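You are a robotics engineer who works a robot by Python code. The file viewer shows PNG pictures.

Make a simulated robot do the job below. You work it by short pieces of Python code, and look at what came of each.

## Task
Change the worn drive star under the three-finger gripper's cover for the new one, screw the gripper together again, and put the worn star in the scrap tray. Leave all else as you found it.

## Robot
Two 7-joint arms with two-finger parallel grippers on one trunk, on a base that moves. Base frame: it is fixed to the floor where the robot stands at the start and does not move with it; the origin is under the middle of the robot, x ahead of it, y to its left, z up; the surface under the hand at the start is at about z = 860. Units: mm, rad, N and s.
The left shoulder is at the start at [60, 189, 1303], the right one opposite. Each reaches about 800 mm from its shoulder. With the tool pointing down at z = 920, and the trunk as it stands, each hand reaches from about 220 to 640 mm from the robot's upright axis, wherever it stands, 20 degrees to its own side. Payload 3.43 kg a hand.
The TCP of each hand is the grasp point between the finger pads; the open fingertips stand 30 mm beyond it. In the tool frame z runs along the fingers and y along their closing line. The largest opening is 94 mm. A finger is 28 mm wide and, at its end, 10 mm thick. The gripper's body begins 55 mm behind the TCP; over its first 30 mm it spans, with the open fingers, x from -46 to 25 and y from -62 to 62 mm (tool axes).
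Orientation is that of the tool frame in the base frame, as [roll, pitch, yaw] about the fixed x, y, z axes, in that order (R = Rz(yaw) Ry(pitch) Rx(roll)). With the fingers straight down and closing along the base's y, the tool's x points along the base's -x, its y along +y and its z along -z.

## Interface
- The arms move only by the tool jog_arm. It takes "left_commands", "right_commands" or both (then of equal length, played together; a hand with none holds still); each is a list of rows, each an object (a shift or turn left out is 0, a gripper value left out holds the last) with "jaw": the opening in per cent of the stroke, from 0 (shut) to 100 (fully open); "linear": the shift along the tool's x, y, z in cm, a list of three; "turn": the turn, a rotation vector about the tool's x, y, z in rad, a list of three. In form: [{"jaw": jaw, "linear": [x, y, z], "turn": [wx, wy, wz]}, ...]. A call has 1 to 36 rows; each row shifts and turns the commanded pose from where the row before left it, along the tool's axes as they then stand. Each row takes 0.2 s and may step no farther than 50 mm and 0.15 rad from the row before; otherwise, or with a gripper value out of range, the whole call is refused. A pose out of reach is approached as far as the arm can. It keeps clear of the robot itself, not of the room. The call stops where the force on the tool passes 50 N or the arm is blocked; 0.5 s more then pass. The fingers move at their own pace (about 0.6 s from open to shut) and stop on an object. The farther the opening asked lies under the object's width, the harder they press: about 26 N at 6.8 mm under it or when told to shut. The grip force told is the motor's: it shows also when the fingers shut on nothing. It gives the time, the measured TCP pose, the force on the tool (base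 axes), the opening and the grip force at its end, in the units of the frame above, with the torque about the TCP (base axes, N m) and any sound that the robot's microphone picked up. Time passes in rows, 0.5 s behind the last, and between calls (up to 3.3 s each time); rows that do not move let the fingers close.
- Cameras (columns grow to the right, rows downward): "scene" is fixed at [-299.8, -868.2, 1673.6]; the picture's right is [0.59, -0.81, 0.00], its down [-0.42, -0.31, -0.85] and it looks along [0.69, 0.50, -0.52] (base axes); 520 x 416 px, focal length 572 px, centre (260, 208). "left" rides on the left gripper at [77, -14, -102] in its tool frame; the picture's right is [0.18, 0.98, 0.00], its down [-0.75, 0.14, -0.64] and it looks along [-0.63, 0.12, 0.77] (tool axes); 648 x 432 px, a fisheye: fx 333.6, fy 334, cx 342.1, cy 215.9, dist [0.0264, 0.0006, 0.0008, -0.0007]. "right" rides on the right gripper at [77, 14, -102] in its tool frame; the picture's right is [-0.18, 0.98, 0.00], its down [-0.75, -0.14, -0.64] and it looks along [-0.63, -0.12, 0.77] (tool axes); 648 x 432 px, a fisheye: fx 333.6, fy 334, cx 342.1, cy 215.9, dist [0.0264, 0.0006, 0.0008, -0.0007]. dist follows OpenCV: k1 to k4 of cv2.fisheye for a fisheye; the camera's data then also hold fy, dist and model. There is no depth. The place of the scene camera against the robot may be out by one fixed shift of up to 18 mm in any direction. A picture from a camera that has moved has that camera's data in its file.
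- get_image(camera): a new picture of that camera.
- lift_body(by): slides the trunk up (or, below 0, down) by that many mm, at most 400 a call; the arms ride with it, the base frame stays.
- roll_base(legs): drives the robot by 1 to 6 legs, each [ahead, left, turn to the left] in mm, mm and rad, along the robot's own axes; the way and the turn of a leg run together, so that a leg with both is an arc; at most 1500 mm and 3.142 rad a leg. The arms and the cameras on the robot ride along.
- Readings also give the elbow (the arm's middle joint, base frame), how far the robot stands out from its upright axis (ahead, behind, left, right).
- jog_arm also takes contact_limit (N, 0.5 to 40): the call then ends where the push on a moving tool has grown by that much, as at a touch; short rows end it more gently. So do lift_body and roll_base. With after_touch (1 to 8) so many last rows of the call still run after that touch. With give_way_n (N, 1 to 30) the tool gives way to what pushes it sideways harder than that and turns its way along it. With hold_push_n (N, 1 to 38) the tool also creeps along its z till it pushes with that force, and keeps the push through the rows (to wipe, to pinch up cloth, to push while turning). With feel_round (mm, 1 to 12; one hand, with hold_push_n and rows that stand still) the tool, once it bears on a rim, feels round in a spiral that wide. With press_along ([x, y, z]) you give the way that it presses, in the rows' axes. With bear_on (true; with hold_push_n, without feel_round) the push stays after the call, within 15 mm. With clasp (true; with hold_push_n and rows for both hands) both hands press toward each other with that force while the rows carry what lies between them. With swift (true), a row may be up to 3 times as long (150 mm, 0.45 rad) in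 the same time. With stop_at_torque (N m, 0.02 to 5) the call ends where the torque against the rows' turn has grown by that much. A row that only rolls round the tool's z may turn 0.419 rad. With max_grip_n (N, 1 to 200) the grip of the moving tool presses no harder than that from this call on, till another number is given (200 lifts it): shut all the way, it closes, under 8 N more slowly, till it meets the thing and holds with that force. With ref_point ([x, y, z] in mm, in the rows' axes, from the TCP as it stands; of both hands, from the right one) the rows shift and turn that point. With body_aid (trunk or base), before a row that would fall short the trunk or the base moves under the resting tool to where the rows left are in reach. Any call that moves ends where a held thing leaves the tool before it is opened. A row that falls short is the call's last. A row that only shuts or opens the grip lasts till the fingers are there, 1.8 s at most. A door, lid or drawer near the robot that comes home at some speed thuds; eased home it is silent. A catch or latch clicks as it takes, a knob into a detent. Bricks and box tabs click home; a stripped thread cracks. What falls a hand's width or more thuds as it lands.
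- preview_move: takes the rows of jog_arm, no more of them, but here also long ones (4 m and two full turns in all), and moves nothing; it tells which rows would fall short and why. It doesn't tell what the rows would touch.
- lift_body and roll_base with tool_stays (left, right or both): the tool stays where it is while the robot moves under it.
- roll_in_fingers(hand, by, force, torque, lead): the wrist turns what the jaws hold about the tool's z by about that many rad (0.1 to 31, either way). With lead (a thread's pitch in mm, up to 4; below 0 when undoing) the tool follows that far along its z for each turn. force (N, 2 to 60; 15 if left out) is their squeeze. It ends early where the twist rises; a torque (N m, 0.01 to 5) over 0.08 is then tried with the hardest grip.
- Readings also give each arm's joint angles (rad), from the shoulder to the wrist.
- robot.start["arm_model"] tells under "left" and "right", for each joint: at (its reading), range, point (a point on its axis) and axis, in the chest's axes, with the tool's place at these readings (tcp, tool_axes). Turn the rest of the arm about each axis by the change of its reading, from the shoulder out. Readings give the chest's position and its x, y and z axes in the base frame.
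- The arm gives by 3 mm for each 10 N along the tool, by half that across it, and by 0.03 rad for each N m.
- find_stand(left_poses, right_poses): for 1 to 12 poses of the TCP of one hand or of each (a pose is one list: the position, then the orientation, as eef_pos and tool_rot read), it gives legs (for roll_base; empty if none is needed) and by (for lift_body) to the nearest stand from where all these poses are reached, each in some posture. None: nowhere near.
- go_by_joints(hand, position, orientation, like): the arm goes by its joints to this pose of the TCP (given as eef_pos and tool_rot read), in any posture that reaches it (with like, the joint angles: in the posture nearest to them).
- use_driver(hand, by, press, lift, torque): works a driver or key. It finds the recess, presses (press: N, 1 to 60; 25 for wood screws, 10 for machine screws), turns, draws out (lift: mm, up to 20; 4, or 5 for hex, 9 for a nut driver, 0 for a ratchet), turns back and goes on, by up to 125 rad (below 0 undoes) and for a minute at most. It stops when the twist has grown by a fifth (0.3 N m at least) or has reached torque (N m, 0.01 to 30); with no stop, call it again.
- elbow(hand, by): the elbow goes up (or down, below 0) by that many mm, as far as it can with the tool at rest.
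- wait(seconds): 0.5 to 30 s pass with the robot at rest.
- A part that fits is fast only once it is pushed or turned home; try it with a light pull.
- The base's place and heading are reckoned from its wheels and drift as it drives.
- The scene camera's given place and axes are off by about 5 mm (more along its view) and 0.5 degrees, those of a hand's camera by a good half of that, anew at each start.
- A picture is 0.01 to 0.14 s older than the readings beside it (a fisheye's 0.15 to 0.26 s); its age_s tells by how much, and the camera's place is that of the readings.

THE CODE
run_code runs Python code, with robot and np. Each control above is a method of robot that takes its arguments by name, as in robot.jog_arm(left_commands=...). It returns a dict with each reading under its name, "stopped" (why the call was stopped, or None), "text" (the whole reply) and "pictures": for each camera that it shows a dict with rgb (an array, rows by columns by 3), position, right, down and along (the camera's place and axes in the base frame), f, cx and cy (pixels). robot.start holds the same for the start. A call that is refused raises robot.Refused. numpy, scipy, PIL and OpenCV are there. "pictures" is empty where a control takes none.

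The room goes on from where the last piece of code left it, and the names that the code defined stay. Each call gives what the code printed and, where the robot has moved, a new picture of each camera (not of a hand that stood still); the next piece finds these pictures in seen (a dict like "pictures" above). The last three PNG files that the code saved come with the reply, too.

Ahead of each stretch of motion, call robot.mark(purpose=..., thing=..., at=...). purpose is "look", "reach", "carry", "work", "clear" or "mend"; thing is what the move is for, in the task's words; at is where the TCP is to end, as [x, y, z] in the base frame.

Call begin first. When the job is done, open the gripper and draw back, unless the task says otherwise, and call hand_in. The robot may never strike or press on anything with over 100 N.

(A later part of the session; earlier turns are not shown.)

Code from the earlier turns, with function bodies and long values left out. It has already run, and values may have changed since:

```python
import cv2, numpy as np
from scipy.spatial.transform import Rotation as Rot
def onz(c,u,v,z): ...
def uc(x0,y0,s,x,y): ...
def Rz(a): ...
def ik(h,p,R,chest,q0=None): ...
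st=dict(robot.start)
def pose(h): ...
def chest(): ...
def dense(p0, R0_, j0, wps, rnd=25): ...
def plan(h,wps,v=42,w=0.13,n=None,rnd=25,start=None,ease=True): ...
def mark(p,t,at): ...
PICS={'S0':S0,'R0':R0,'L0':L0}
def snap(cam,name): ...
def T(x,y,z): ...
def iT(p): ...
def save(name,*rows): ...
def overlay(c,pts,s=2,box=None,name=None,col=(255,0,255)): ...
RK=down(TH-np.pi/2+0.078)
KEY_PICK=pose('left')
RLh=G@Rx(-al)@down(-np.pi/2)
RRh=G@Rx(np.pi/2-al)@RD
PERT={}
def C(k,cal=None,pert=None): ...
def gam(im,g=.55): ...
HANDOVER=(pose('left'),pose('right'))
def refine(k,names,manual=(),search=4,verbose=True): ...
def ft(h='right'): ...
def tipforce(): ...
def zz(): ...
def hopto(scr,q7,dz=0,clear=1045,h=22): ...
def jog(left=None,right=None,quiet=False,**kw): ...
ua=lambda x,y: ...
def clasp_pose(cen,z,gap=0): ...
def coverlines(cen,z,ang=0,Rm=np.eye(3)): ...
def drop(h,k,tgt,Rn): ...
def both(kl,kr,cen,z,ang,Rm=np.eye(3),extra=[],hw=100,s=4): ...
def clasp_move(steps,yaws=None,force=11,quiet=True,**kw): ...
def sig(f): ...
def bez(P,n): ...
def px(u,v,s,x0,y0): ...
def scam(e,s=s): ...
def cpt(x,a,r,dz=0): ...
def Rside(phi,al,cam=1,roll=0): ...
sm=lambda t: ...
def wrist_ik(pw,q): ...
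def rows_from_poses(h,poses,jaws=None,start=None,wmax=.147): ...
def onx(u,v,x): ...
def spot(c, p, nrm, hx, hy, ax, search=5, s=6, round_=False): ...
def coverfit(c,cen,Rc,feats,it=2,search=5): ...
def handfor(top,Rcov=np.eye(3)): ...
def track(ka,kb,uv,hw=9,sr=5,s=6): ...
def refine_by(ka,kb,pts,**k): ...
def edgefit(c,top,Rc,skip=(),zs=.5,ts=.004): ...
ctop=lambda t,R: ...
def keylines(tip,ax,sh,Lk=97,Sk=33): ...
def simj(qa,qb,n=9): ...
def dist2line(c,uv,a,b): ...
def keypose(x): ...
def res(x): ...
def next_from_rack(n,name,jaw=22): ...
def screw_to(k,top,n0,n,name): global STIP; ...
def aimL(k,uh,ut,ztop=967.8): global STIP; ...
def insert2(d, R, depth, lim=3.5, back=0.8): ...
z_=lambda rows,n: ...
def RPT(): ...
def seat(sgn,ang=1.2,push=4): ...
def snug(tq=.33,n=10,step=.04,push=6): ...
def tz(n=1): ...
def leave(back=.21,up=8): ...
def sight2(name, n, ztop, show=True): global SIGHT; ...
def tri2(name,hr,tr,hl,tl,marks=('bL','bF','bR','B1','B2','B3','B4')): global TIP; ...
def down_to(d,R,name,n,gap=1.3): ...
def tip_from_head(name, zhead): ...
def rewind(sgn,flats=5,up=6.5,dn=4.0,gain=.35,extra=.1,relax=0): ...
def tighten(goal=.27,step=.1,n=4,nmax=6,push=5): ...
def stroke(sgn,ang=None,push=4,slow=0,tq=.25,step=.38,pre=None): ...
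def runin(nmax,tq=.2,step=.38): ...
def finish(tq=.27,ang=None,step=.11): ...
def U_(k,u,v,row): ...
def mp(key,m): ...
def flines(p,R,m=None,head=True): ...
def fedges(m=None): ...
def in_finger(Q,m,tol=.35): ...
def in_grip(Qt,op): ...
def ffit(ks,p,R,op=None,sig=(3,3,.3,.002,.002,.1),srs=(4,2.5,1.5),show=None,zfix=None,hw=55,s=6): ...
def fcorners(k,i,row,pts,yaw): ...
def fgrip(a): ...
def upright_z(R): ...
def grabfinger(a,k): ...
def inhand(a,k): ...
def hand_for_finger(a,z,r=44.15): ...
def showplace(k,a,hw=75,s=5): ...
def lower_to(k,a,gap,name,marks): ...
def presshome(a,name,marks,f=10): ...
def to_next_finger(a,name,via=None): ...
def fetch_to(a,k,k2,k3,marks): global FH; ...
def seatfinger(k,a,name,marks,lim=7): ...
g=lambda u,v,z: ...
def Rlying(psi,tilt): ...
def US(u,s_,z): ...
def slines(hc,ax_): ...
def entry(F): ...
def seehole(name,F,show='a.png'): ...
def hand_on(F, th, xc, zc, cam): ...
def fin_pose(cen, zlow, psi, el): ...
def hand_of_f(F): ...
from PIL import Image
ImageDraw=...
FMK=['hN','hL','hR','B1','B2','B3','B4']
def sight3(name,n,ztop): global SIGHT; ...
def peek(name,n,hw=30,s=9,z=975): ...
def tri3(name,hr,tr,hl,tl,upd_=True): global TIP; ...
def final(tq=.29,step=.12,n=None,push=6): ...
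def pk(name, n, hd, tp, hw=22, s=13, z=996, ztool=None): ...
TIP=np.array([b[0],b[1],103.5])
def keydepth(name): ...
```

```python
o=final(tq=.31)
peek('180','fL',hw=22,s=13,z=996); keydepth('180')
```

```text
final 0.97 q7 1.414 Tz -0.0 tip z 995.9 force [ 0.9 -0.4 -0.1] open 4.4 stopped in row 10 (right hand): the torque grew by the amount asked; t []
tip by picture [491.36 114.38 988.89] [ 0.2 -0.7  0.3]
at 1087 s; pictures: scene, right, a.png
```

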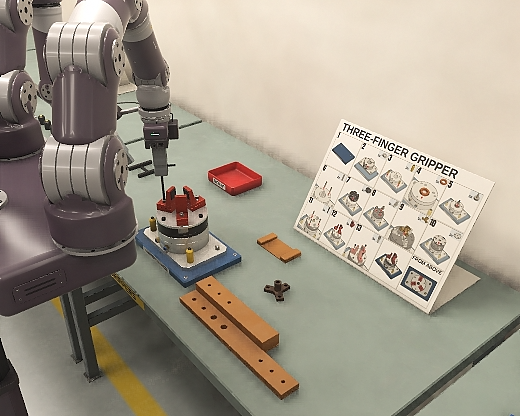

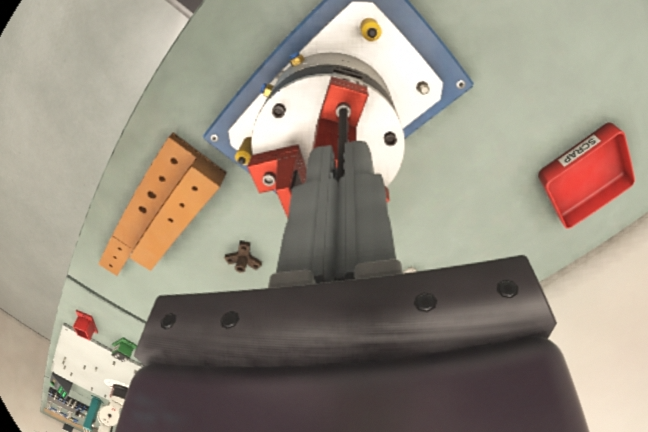

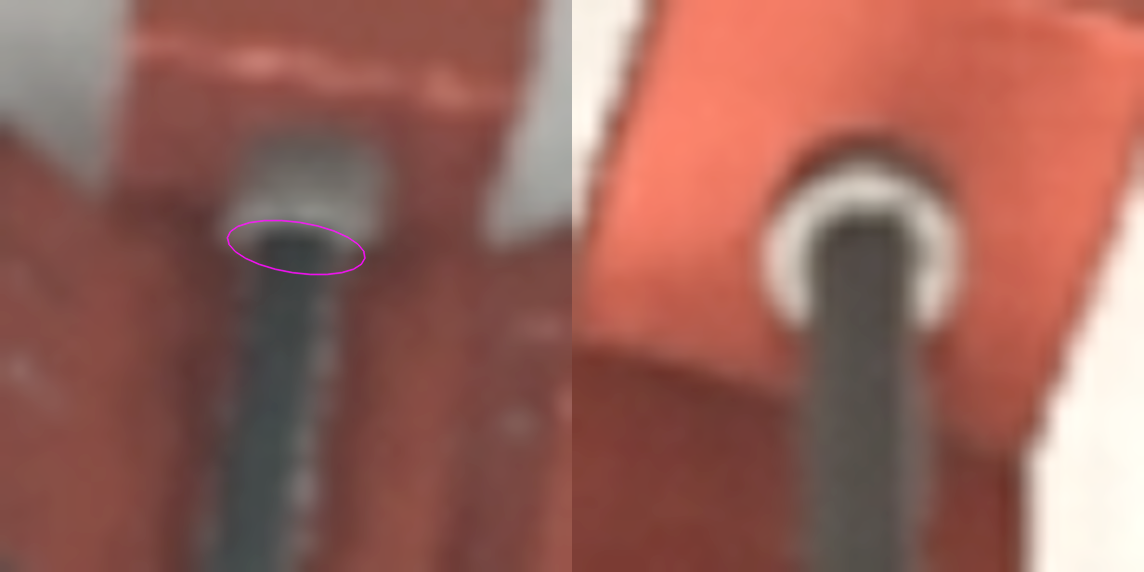

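```python
mark('clear','finger screw',pose('right')[0]+[0,0,8])
o=jog(right=[{'linear':[0,0,-.4]},{'linear':[0,0,-.5]}],quiet=True); ft()
o=hopto('fF',-2.7,dz=4.2,clear=1045,h=12); print(o['stopped'])
sight3('181','fF',997.5)
```

```text
e r [-1.32  0.33 -2.  ] [ 0. -5. -1.]
   F tool [0.74 0.52 0.1 ] T tool [0.   0.01 0.01] q7 1.419 z 1100.5 open 4.3
t 1090.4 stopped: None
  right [558.4, -75.4, 1112.5] [-3.139, 0.0, -0.062] F [-0.5, 0.7, 0.2] T [-0.01, -0.01, 0.0] open 4.3 25.6 q [-0.656, 0.503, 0.461, 1.424, 0.002, 0.752, -2.7]
  > right joints allow a turn about the tool's z of: [5.585, -0.175]
   e r [ 0.49 -1.12 -2.18] [ 3. -5.  1.]
None
map head - tip [ -0.8    0.23 -12.98] lean [-0.  1.]
at 1090 s; pictures: scene, right, a.png
```

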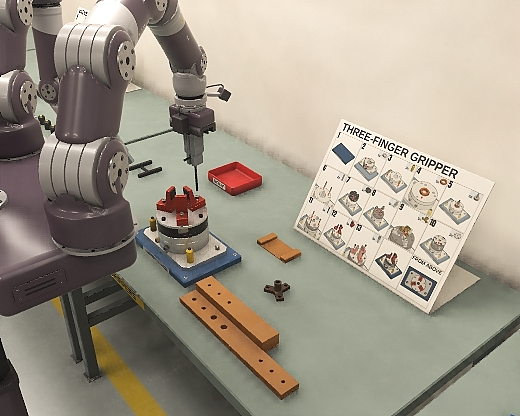

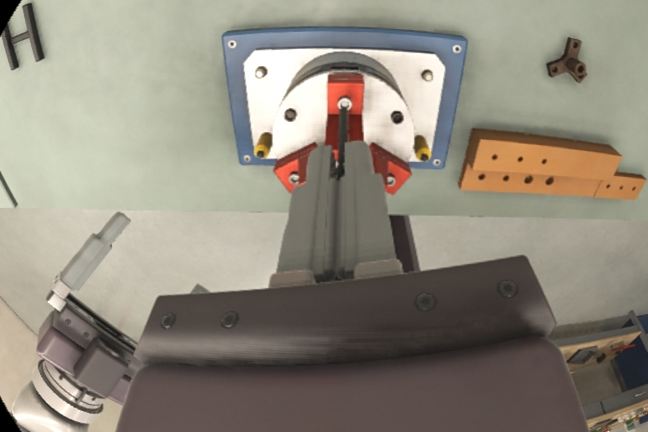

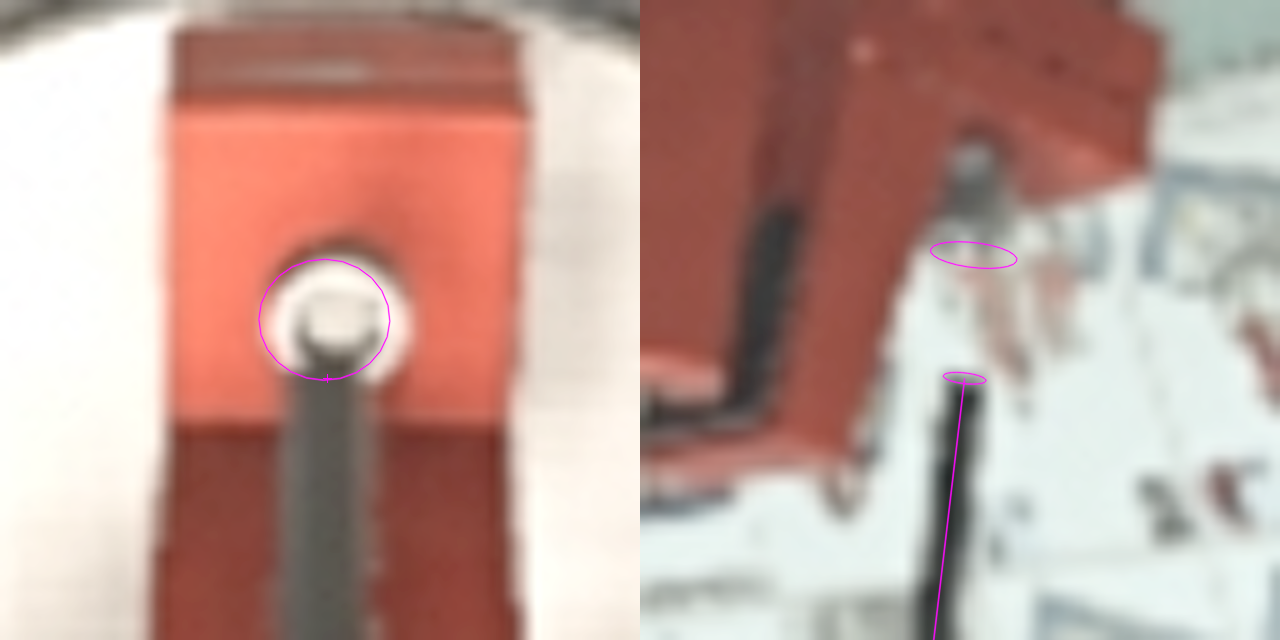

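```python
d,R_,ph=tri3('181',(337,327),(327,379),(969,245),(964,386))
TIP=np.array([(TIP[0]+.33)/2,(TIP[1]-.1)/2,103.3])
down_to(d,R_,'182','fF',gap=1.0); ft()
```

```text
head [556.24  76.02 996.56] [[-0.3 -0.4]
 [-0.3  0.1]] tip [ 557.85   76.43 1011.27] [[ 0.1  0.1]
 [ 0.1 -0. ]] tip in tool [  0.54  -0.01 102.7 ] d [ -1.61  -0.41 -14.72]
   e r [ 0.17 -0.2  -1.47] [ 3. -5. -1.]
   F tool [0.32 0.28 0.8 ] T tool [ 0.01 -0.01  0.04] q7 -2.697 z 1099.5 open 4.3
at 1091 s; pictures: scene, right, a.png
```

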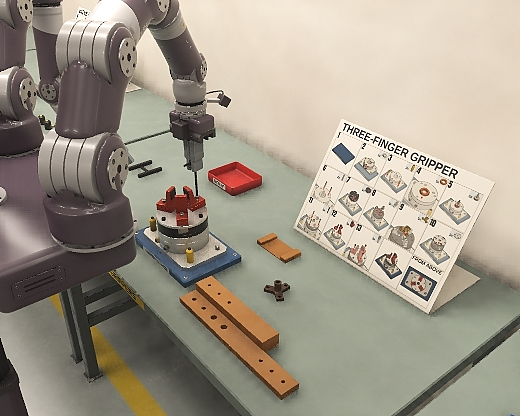

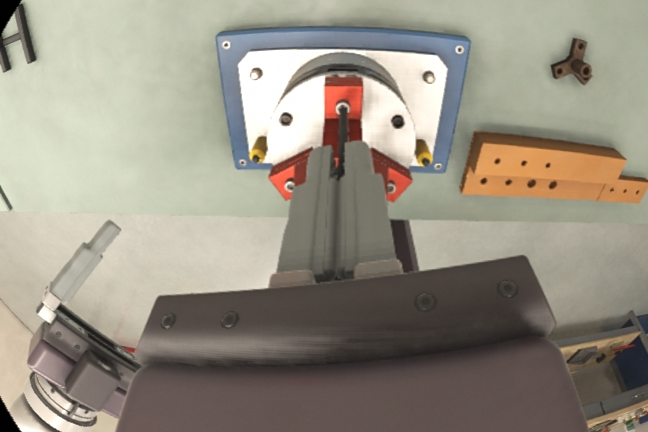

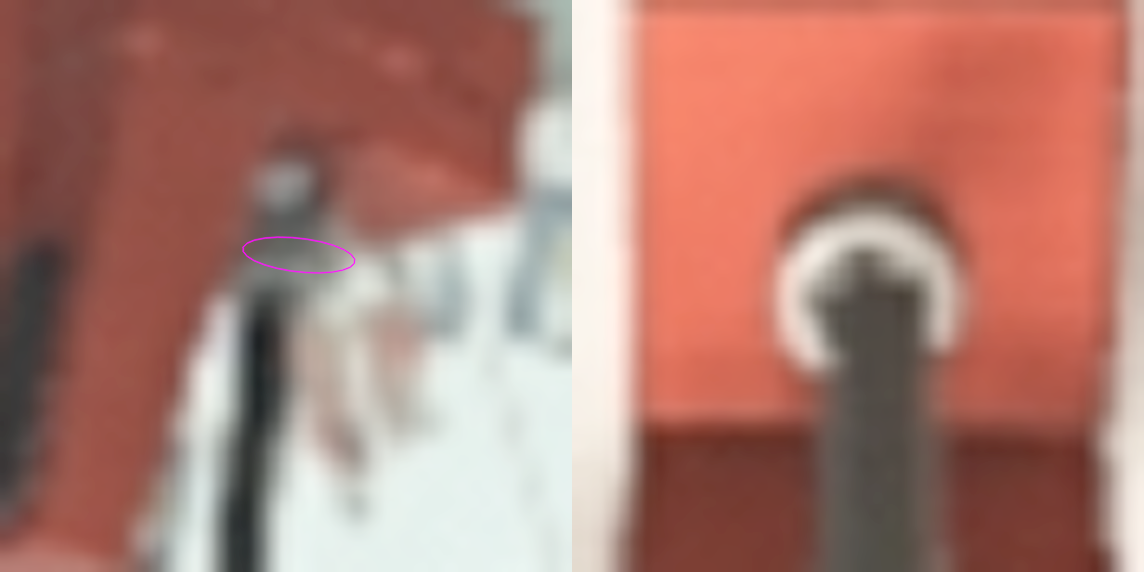

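```python
mark('work','finger screw',pose('right')[0]-[0,0,8])
print(zz()-TIP[2])
o=jog(right=[{'linear':[.05,-.065,-.08]},{'turn':[0,0,.25]},{'turn':[0,0,.25]},{},{'linear':[0,0,.2]},{'linear':[0,0,.15]},{},{}],quiet=True,ref_point=RPT()); print(tipforce().round(1),zz()-TIP[2])
peek('183','fF',hw=22,s=13,z=996); keydepth('183')
```

```text
999.8775098690699
   e r [-0.91  0.82  0.13] [-2. -2.  2.]
[-0.   1.  -2.1] 998.6433559455384
tip by picture [555.94  76.52 995.99] [-0.1 -0.5  0.7]
at 1093 s; pictures: scene, right, a.png
```

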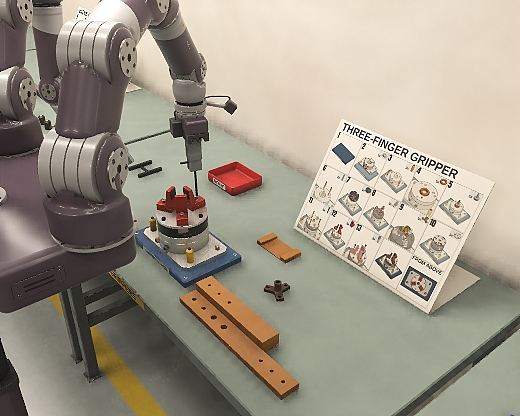

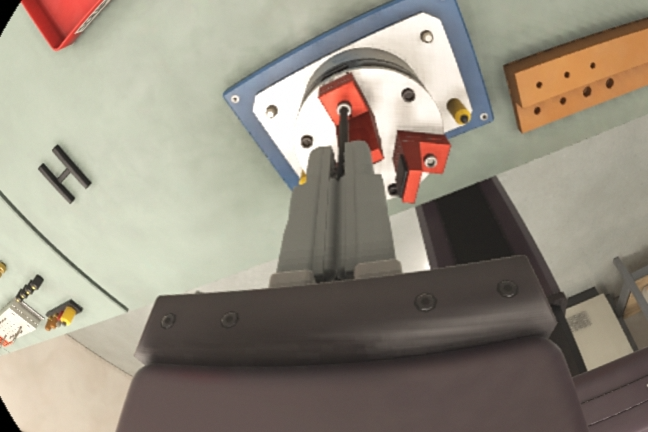

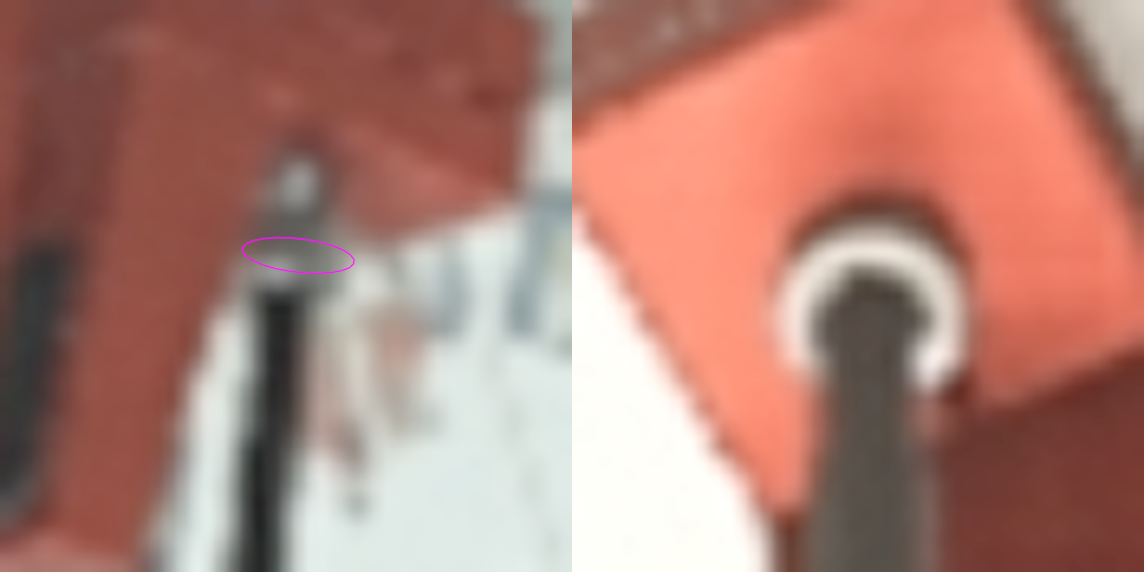

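```python
o=stroke(1,slow=3,tq=.2,step=.38)
peek('184','fF',hw=22,s=13,z=996); keydepth('184')
```

```text
stroke 4.95 q7 2.749 tip force [-1.7  0.1 -4. ] Tz -0.019 tip z 995.7 open 4.3 None []
tip by picture [556.15  75.8  991.58] [ 0.1 -0.3 -0.2]
at 1097 s; pictures: scene, right, a.png
```

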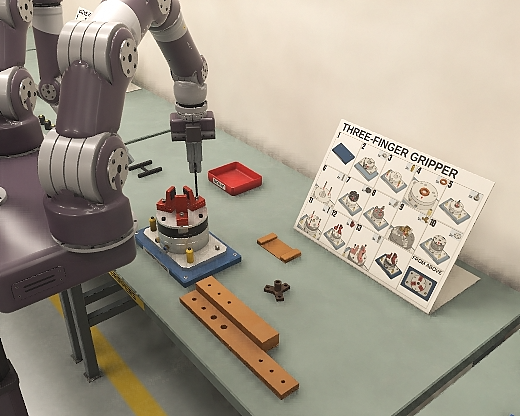

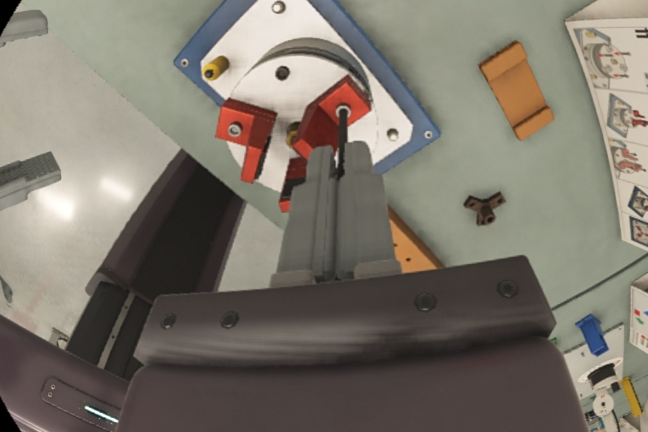

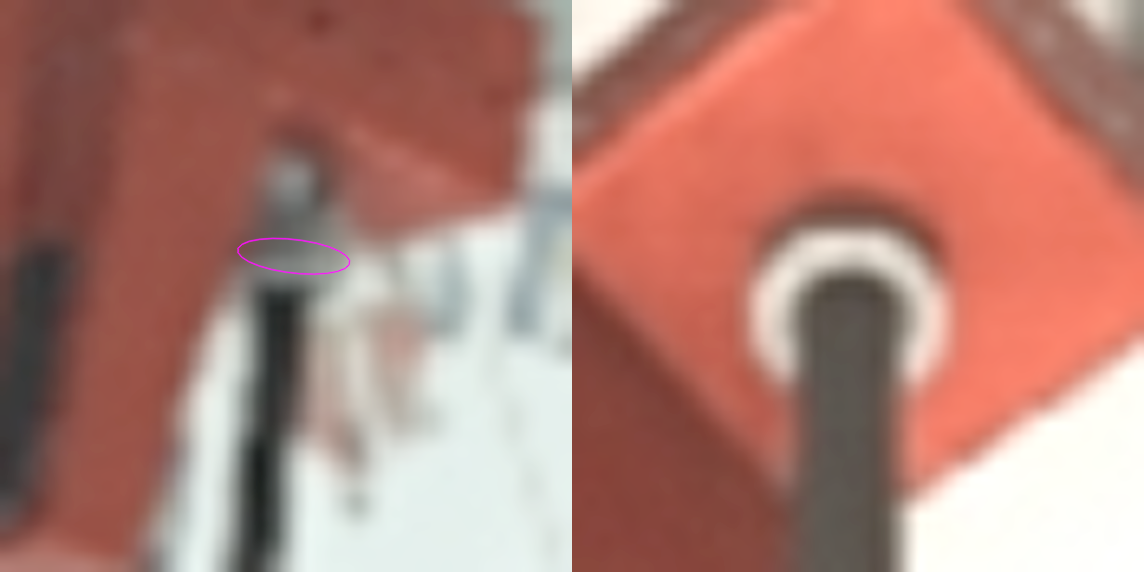

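```python
o=runin(4,tq=.21)
peek('185','fF',hw=22,s=13,z=996); keydepth('185')
```

```text
e r [ 0.08  1.02 -1.5 ] [ 3. -6.  2.]
  set in: tip force [ 0.3 -0.1  1. ] tip z 996.5 q7 -2.562 None
  stroke 5.31 q7 2.744 tip force [ 0.5 -0.6 -3. ] Tz -0.01 tip z 994.2 open 4.3 None []
   e r [-0.73  2.15  0.2 ] [1. 3. 8.]
  set in: tip force [ 0.6 -0.3 -0.6] tip z 996.3 q7 -2.581 None
  stroke 5.35 q7 2.765 tip force [ 0.2  0.1 -3.2] Tz -0.03 tip z 993.7 open 4.3 None []
   e r [ 0.05 -0.2   1.8 ] [-0.  0. -3.]
  set in: tip force [ 1.4  0.2 -2.2] tip z 997.1 q7 -2.548 None
  stroke 5.3 q7 2.752 tip force [ 0.5  1.7 -3.2] Tz -0.041 tip z 993.0 open 4.3 None []
   e r [-1.9   0.65  1.5 ] [ 3.  6. -2.]
  set in: tip force [-0.4 -0.5 -4.6] tip z 996.6 q7 -2.574 None
  not in at once
  stroke 5.33 q7 2.754 tip force [ 0.8  0.5 -2.6] Tz -0.03 tip z 992.6 open 4.3 None []
tip by picture [556.02  76.66 989.03] [-0.  -0.3 -0.1]
at 1129 s; pictures: scene, a.png
```

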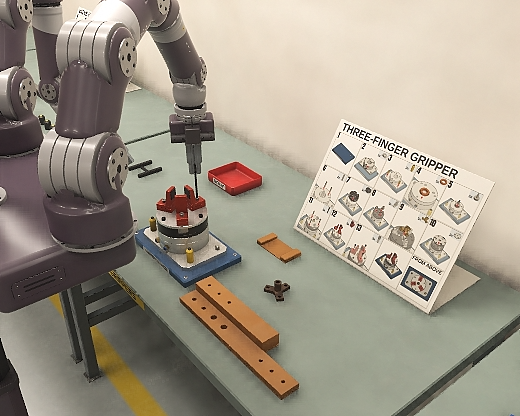

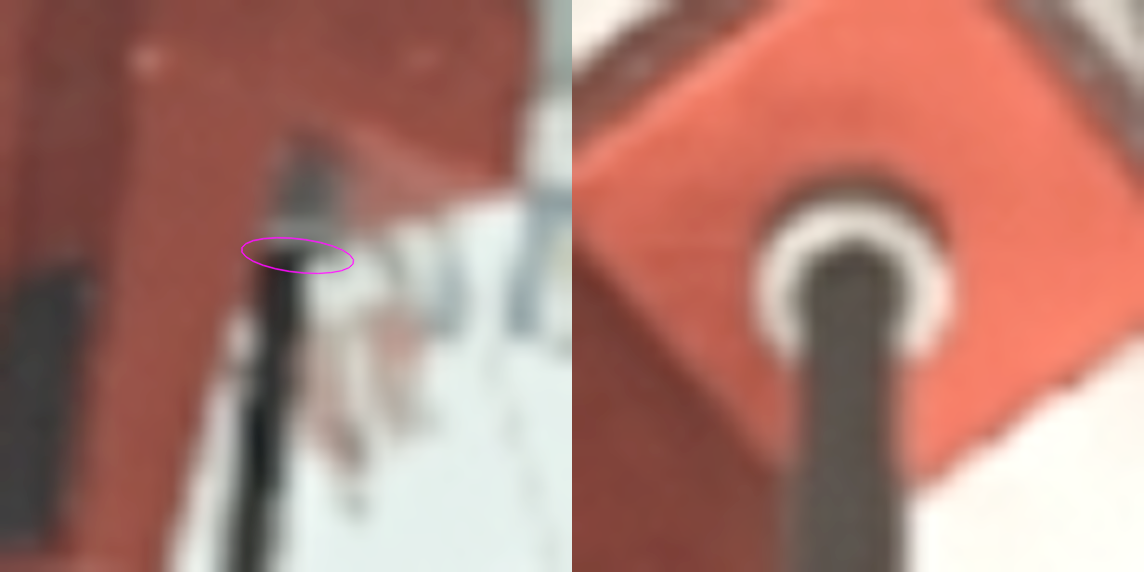

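```python
f=rewind(1,dn=4.5,extra=.08)
o=final(tq=.29,step=.14,n=35)
peek('186','fF',hw=22,s=13,z=996); keydepth('186')
```

```text
e r [ 0.17 -0.09 -2.2 ] [-8.  6.  0.]
  set in: tip force [2.  1.2 1.3] tip z 992.9 q7 -2.552 None
  final 3.34 q7 0.791 Tz -0.06 tip z 992.2 force [-0.2 -0.5  0.3] open 4.4 stopped in row 25 (right hand): the torque grew by the amount asked; t []
tip by picture [556.86  76.29 988.88] [0.2 0.3 0. ]
at 1142 s; pictures: scene, right, a.png
```

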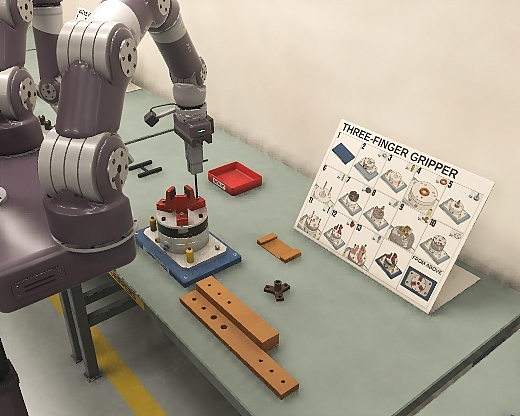

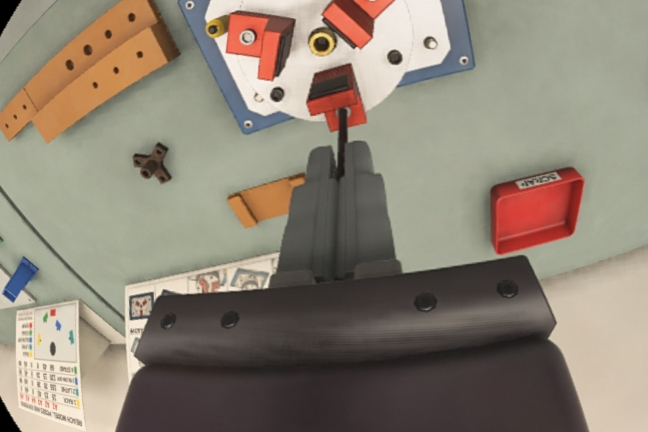

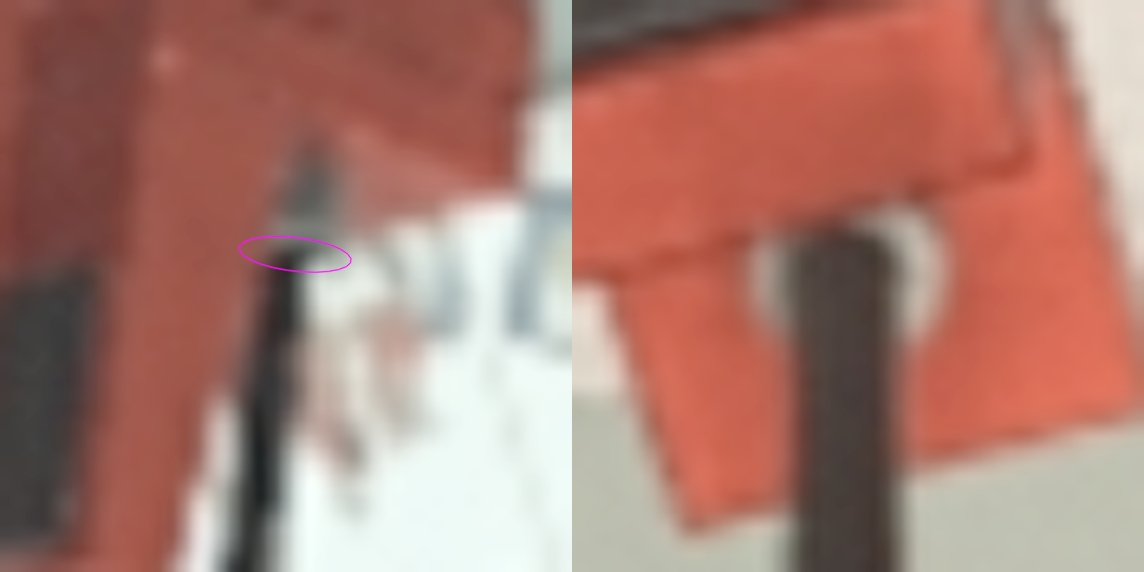

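```python
print(HANDOVER)
def iR(R): return np.c_[iT(R[:,0]),iT(R[:,1]),iT(R[:,2])]
for nm,(p,R) in zip(('L','R'),HANDOVER): print(nm,iT(p).round(1)); print(iR(R).round(3))
print(KEY_PICK, iR(RK).round(3))
print(iR(RLh).round(3)); print(iR(RRh).round(3))
print(list(PICS)[:40])
print(st['left_joint angles'],st['right_joint angles'],chest())
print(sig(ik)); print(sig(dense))
```

```text
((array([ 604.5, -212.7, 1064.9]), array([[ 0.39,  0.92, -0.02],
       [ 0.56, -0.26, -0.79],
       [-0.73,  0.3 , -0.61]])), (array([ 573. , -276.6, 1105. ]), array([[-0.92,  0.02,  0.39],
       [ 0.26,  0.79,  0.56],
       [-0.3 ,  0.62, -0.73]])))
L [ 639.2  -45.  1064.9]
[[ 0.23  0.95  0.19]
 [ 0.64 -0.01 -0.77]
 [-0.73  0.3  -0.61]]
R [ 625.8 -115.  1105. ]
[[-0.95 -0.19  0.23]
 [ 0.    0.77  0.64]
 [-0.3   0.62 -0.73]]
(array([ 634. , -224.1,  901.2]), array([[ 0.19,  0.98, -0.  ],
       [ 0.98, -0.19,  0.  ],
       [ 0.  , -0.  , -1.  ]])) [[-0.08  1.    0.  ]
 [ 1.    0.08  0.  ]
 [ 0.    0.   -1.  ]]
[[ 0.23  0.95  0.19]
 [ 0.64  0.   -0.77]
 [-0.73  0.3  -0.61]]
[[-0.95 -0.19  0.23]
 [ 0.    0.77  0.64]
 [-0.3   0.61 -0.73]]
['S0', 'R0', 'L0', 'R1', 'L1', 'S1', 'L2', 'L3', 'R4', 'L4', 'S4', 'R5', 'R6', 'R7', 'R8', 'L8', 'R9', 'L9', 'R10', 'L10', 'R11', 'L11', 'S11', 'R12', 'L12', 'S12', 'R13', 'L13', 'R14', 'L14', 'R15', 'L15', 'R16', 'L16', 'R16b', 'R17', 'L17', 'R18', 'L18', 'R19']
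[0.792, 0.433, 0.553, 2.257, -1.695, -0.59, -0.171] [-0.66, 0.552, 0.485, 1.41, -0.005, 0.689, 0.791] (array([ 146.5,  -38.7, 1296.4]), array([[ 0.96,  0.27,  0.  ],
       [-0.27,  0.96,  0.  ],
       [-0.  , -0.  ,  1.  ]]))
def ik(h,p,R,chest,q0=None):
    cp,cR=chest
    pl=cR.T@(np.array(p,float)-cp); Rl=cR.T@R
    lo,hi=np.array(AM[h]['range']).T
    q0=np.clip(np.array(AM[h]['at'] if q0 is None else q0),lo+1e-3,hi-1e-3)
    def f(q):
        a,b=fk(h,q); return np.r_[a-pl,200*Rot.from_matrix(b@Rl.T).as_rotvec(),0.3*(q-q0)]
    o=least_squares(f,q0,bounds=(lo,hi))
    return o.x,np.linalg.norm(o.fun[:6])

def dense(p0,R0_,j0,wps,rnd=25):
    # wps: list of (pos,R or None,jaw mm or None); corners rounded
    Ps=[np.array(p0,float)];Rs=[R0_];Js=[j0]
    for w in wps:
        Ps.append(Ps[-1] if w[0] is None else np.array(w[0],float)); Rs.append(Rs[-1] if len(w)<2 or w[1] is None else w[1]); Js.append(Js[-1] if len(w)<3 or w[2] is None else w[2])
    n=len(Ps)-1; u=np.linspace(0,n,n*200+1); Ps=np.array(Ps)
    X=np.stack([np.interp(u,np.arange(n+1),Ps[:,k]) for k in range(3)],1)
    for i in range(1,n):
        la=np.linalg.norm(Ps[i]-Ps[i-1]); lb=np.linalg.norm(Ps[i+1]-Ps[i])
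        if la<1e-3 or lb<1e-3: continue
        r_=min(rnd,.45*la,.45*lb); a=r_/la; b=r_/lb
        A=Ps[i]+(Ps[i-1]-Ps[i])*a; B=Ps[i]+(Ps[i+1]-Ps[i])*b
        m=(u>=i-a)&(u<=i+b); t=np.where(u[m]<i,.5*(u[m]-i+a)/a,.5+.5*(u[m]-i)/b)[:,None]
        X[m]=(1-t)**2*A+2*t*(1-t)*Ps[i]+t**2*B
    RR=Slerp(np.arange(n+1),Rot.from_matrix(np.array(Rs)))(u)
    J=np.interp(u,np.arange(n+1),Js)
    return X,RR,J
at 1142 s; pictures: none, as the robot has not moved
```

```python
def sheet(ks,W_=4,sz=(432,288)):
    ims=[]
    for k in ks:
        im=Image.fromarray(PICS[k]['rgb']).resize(sz,Image.LANCZOS); ImageDraw.Draw(im).text((30,4),k,fill=(255,0,0)); ims.append(np.array(im))
    H_=(len(ims)+W_-1)//W_; M=np.zeros((H_*sz[1],W_*sz[0],3),np.uint8)
    for i,im in enumerate(ims): M[i//W_*sz[1]:(i//W_+1)*sz[1],i%W_*sz[0]:(i%W_+1)*sz[0]]=im
    return Image.fromarray(M)
ks=['S0','L0','R1','L1','L2','L3','R4','L4','S4','R5','R6','R7','R8','L8','R9','L9']
sheet(ks).save('a.png')
for k in ks:
    if k[0]!='S' and 'tool' in PICS[k]: print(k,iT(PICS[k]['tool'][0]).round(1))
```

```text
L0 [ 430.1  306.8 1117.5]
R1 [ 501.4 -216.9 1194.1]
L1 [ 644.5  178.  1117.2]
L2 [668.9 -51.2 965.2]
L3 [670.7 -48.2 901.2]
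R4 [ 615.6 -140.9 1138. ]
L4 [ 639.4  -44.5 1064.4]
R5 [ 628.7 -110.  1097. ]
R6 [ 628.6 -109.9 1097.2]
R7 [ 625.4 -114.1 1103.9]
R8 [ 624.6 -115.7 1103.4]
L8 [ 633.3  -12.9 1091.4]
R9 [ 491.7   36.6 1114.5]
L9 [ 522.4  265.1 1060.8]
at 1142 s; pictures: a.png
```

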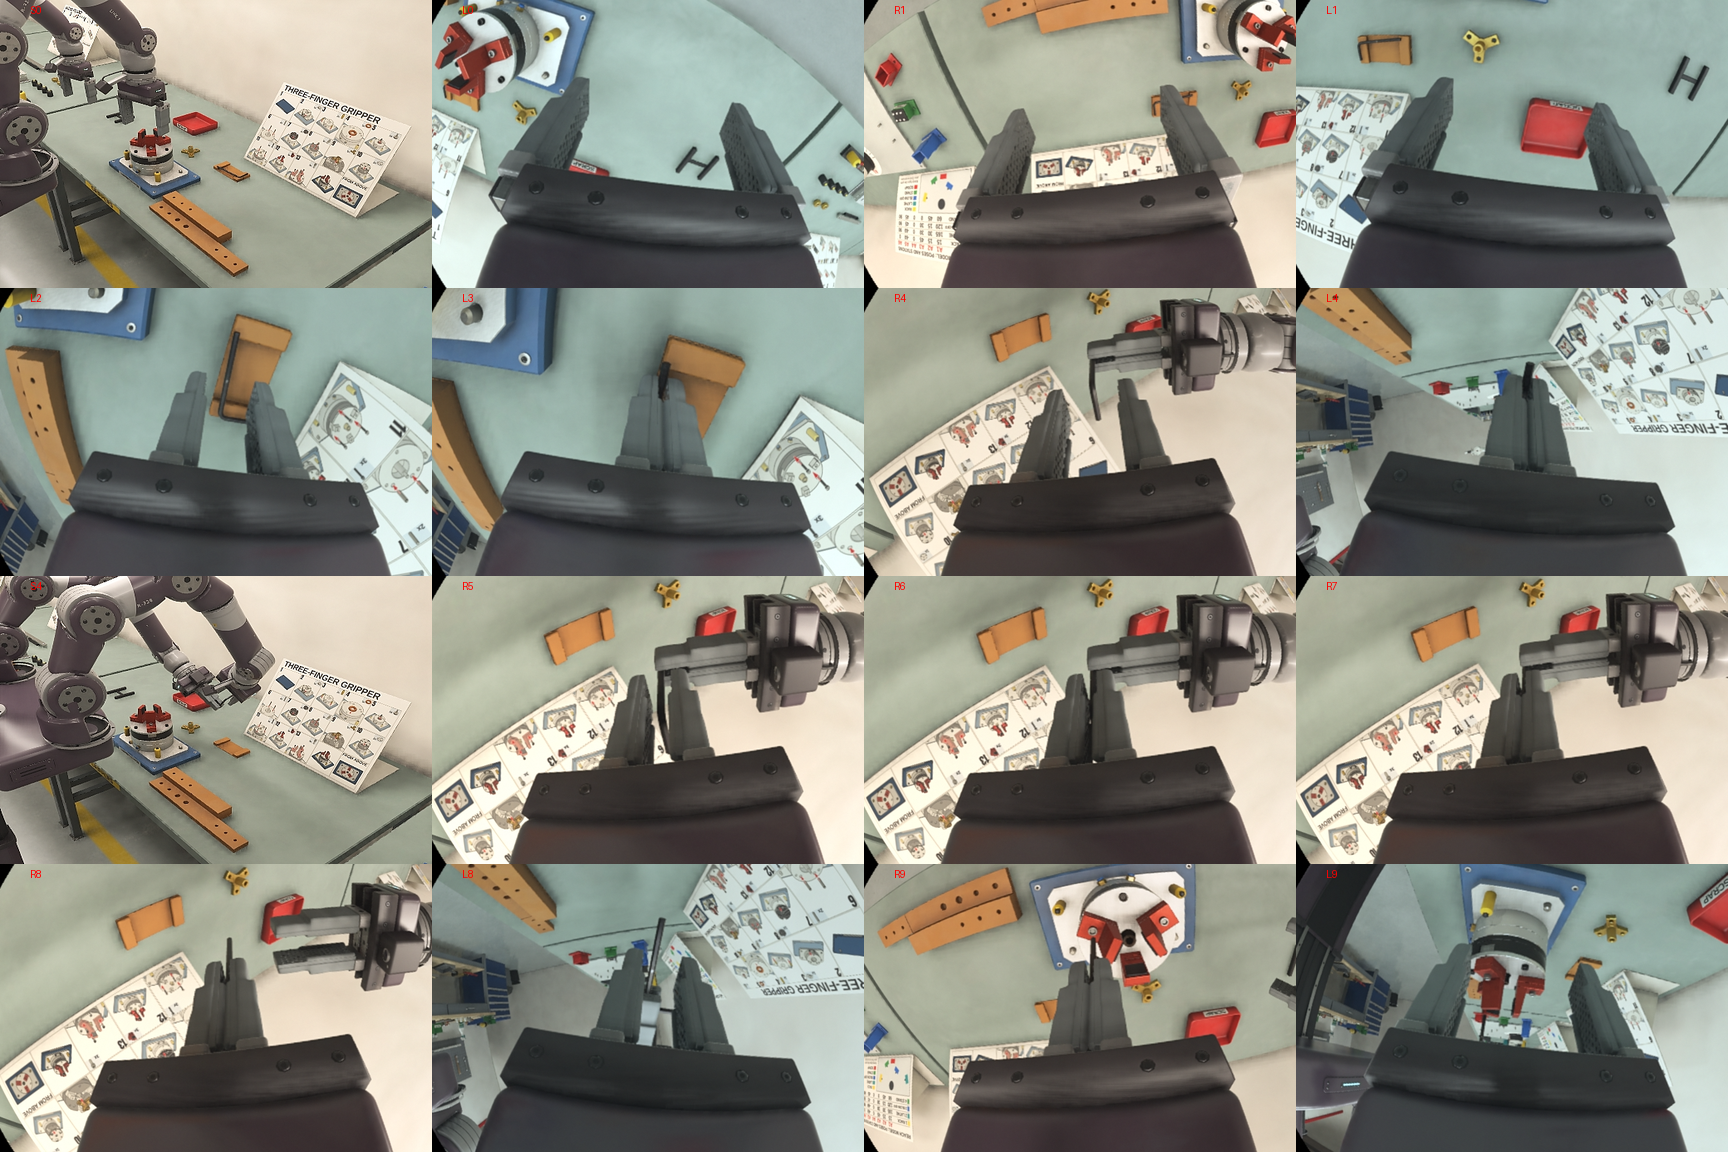

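```python
c=C('L2'); p3,R3=C('L3')['tool']
keyL=np.array([[25,0,25],[-66,0,25],[-66,33,25.]])
save('a.png',[gam(overlay(c,[keyL@R3.T+p3],4,(270,20,470,230)),.8),gam(overlay(C('L3'),[keyL@R3.T+p3],4,(290,40,490,250)),.8)])
save('b.png',[gam(overlay(C('L1'),[keyL@R3.T+p3],7,(80,30,190,110)),.8),gam(overlay(C('R186'),[keyL@R3.T+p3],7,(215,160,325,240)),.8)])
for k in('R7','R8','L8','L4'): print(k,PICS[k].keys())
```

```text
R7 dict_keys(['position', 'right', 'down', 'along', 'f', 'cx', 'cy', 'fy', 'dist', 'model', 'age_s', 'rgb', 'tool'])
R8 dict_keys(['position', 'right', 'down', 'along', 'f', 'cx', 'cy', 'fy', 'dist', 'model', 'age_s', 'rgb', 'tool'])
L8 dict_keys(['position', 'right', 'down', 'along', 'f', 'cx', 'cy', 'fy', 'dist', 'model', 'age_s', 'rgb', 'tool'])
L4 dict_keys(['position', 'right', 'down', 'along', 'f', 'cx', 'cy', 'fy', 'dist', 'model', 'age_s', 'rgb', 'tool'])
at 1142 s; pictures: a.png, b.png
```

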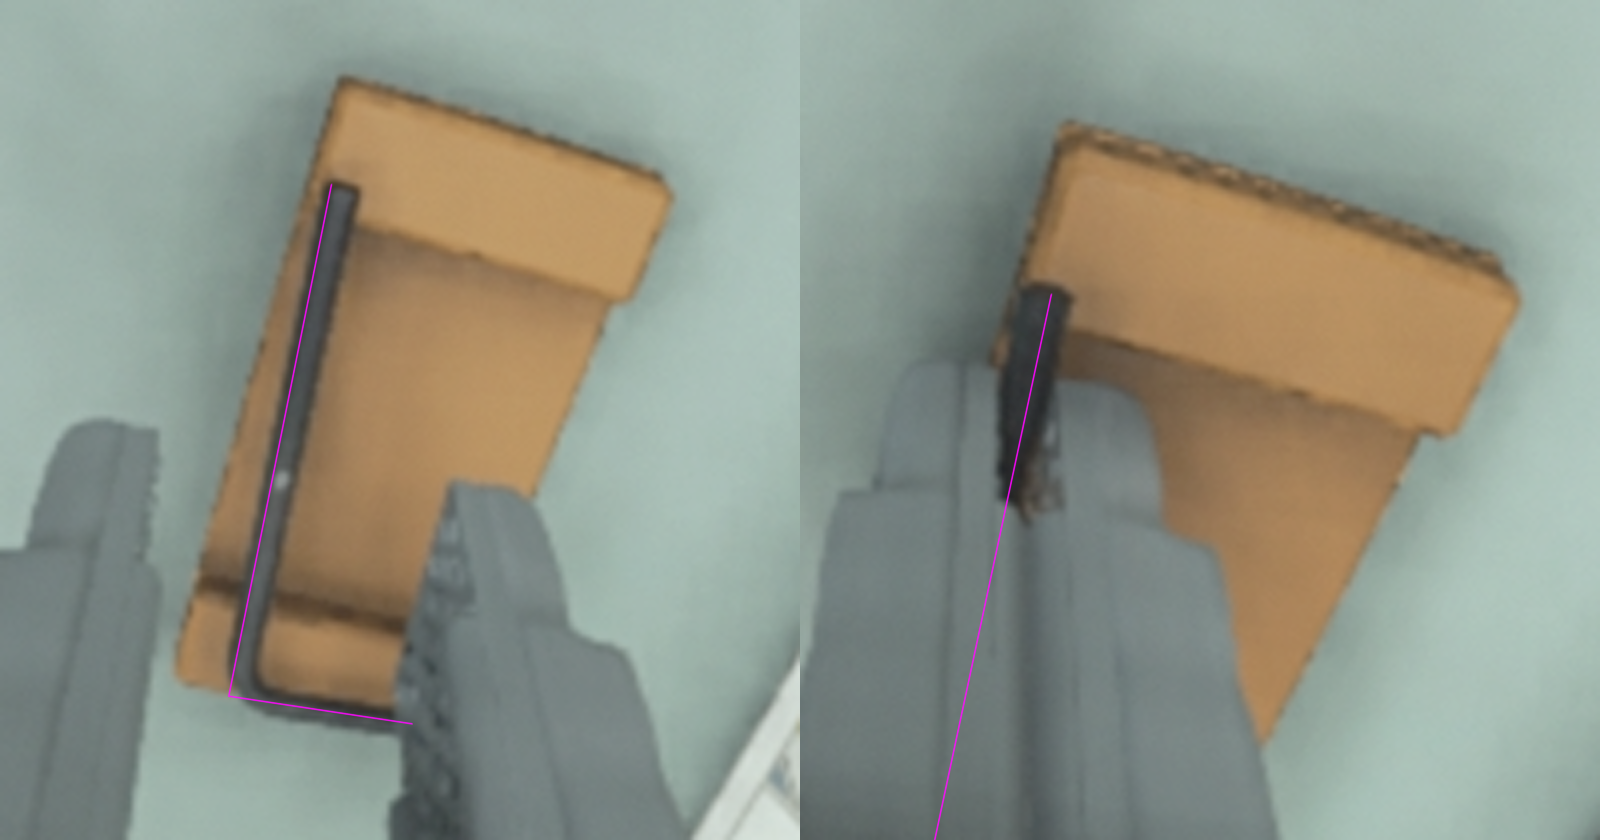

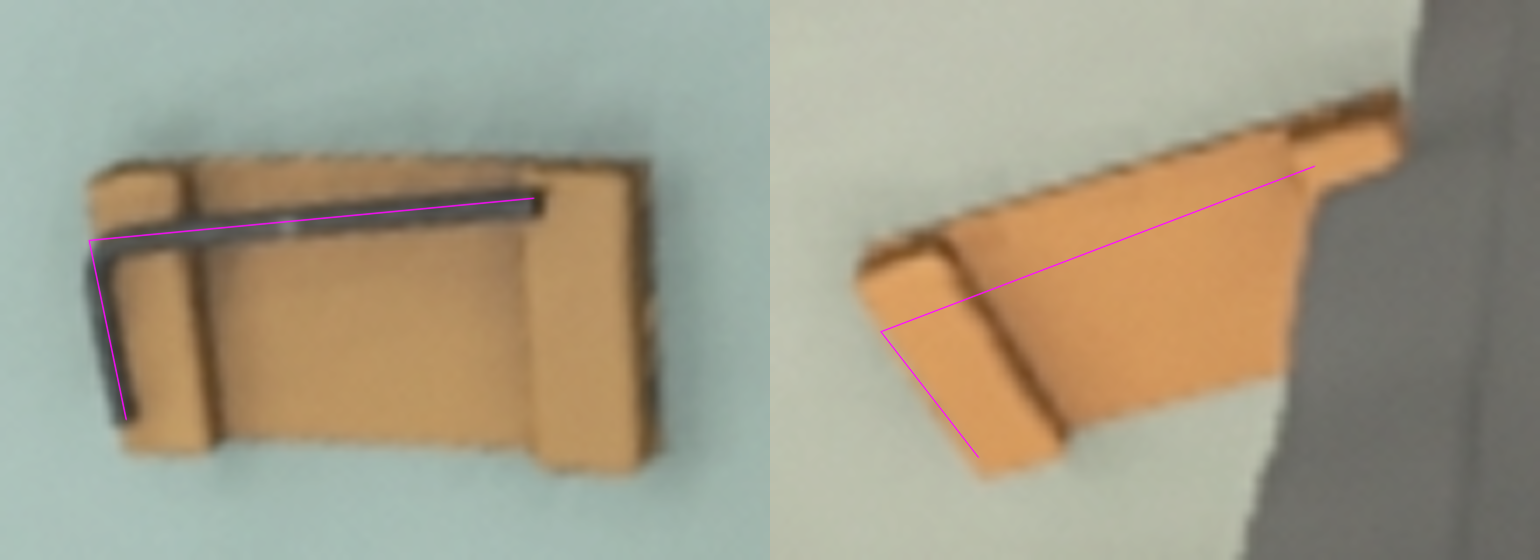

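```python
c=C('L2')
for nm,(x,y) in dict(n_out_L=(343,80),n_out_R=(672,190),n_in_L=(305,215),n_in_R=(630,300),f_in_L=(197,595),f_out_L=(178,682),f_in_m=(400,632)).items():
    print(nm,iT(onz(c,*uc(270,20,4,x,y),873.5)).round(1))
c=C('L1')
for nm,(x,y) in dict(n_out_L=(632,175),n_out_R=(640,470),n_in_L=(525,172),n_in_R=(540,470),f_in_L=(180,175),f_out_L=(88,185),f_in_R=(205,452),f_out_R=(125,455)).items():
    print(nm,iT(onz(c,*uc(80,30,7,x,y),873.5)).round(1))
pRh=HANDOVER[1][0]; RR_=RRh
RL_=np.c_[RR_[:,2],-RR_[:,0],-RR_[:,1]]
KX=38.
pLh_=pRh+RR_@TIP-KX*RL_[:,0]-25*RL_[:,2]; pLpre=pLh_-45*RL_[:,2]
print(iT(pLh_),iT(pLpre))
pr,Rr=pose('right'); pl,Rl=pose('left')
pre=[{'turn':[0,0,-.05]},{'linear':[0,0,-.4]},{'linear':[0,0,-1.2]}]
Rr1=Rr@Rz(-.05); pr1=pr+Rr1@[0,0,-16]
wr=[(pr+[0,0,48]+T(6,-4,0),Rr1),(T(600,-30,1140),Rot.from_matrix([Rr1,RR_]).mean().as_matrix()),(pRh,RR_)]
rr=plan('right',wr,start=(pr1,Rr1),v=36,w=.12,rnd=20); print(len(rr))
wl=[(T(540,190,1125),Rot.from_matrix([Rl,RL_]).mean().as_matrix(),60),(pLpre-25*RL_[:,2],RL_,30),(pLpre,RL_,30)]
rl=plan('left',wl,v=36,w=.12,rnd=40); print(len(rl))
N=max(len(rr)+3,len(rl)+5)+1
RRr=pre+rr; RRr+= [{}]*(N-len(RRr)); RLl=[{}]*(N-1-len(rl))+rl+[{}]
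pv=robot.preview_move(left_commands=RLl,right_commands=RRr); print(N,pv['text'][:900])
```

```text
n_out_L [666.   -8.7 873.5]
n_out_R [716.   -9.6 873.5]
n_in_L [666.2 -29.3 873.5]
n_in_R [716.4 -27.7 873.5]
f_in_L [666.  -96.6 873.5]
f_out_L [ 666.8 -115.   873.5]
f_in_m [701.2 -94.7 873.5]
n_out_L [664.8  -6.6 873.5]
n_out_R [714.8  -7.8 873.5]
n_in_L [664.8 -25.8 873.5]
n_in_R [715.9 -26.8 873.5]
f_in_L [665.3 -94.  873.5]
f_out_L [ 666.6 -114.4  873.5]
f_in_R [715.4 -96.1 873.5]
f_out_R [ 716.4 -114.6  873.5]
[ 635.42  -53.91 1072.4 ] [ 626.87  -19.44 1100.04]
9
12
18 every row is in reach
at 1142 s; pictures: scene
```

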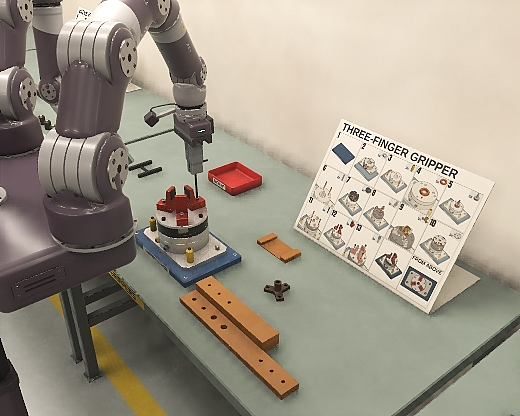

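```python
mark('carry','key',pRh)
o=jog(left=RLl,right=RRr,quiet=True); print(o['stopped'],st['left_joint angles'],st['right_joint angles'],st['right_opening'])
snap('left','L187'); snap('right','R187'); snap('scene','S187')
cr=C('R187'); cl=C('L187'); pr,Rr=cr['tool']; pl,Rl=cl['tool']
keyR=np.array([TIP,[TIP[0],TIP[1],TIP[2]-91],[-33,0,TIP[2]-91]])@Rr.T+pr
print('key in left tool',((keyR-pl)@Rl).round(1))
tipsL=np.array([[x,y,30] for x,y in((-14,15),(14,15),(14,-15),(-14,-15))])@Rl.T+pl
save('a.png',[gam(overlay(cl,[keyR],4,(270,30,430,230)),.7),gam(overlay(cr,[keyR[0]]+list(tipsL),4,(300,30,520,230)),.7)])
```

```text
e l [-0.04 -2.46 -1.13] [-0.  4. -3.]
   e r [ 0.06  3.54 -5.  ] [ 4. -3. -3.]
None [-0.131, 0.698, 0.333, 1.773, -1.475, -0.829, 0.047] [0.136, 0.262, 1.014, 1.318, 1.196, 0.805, -1.237] 4.3
key in left tool [[ 46.7   0.4  68.5]
 [-44.3   0.3  68.9]
 [-44.3  33.8  68.8]]
at 1147 s; pictures: scene, right, left, a.png
```

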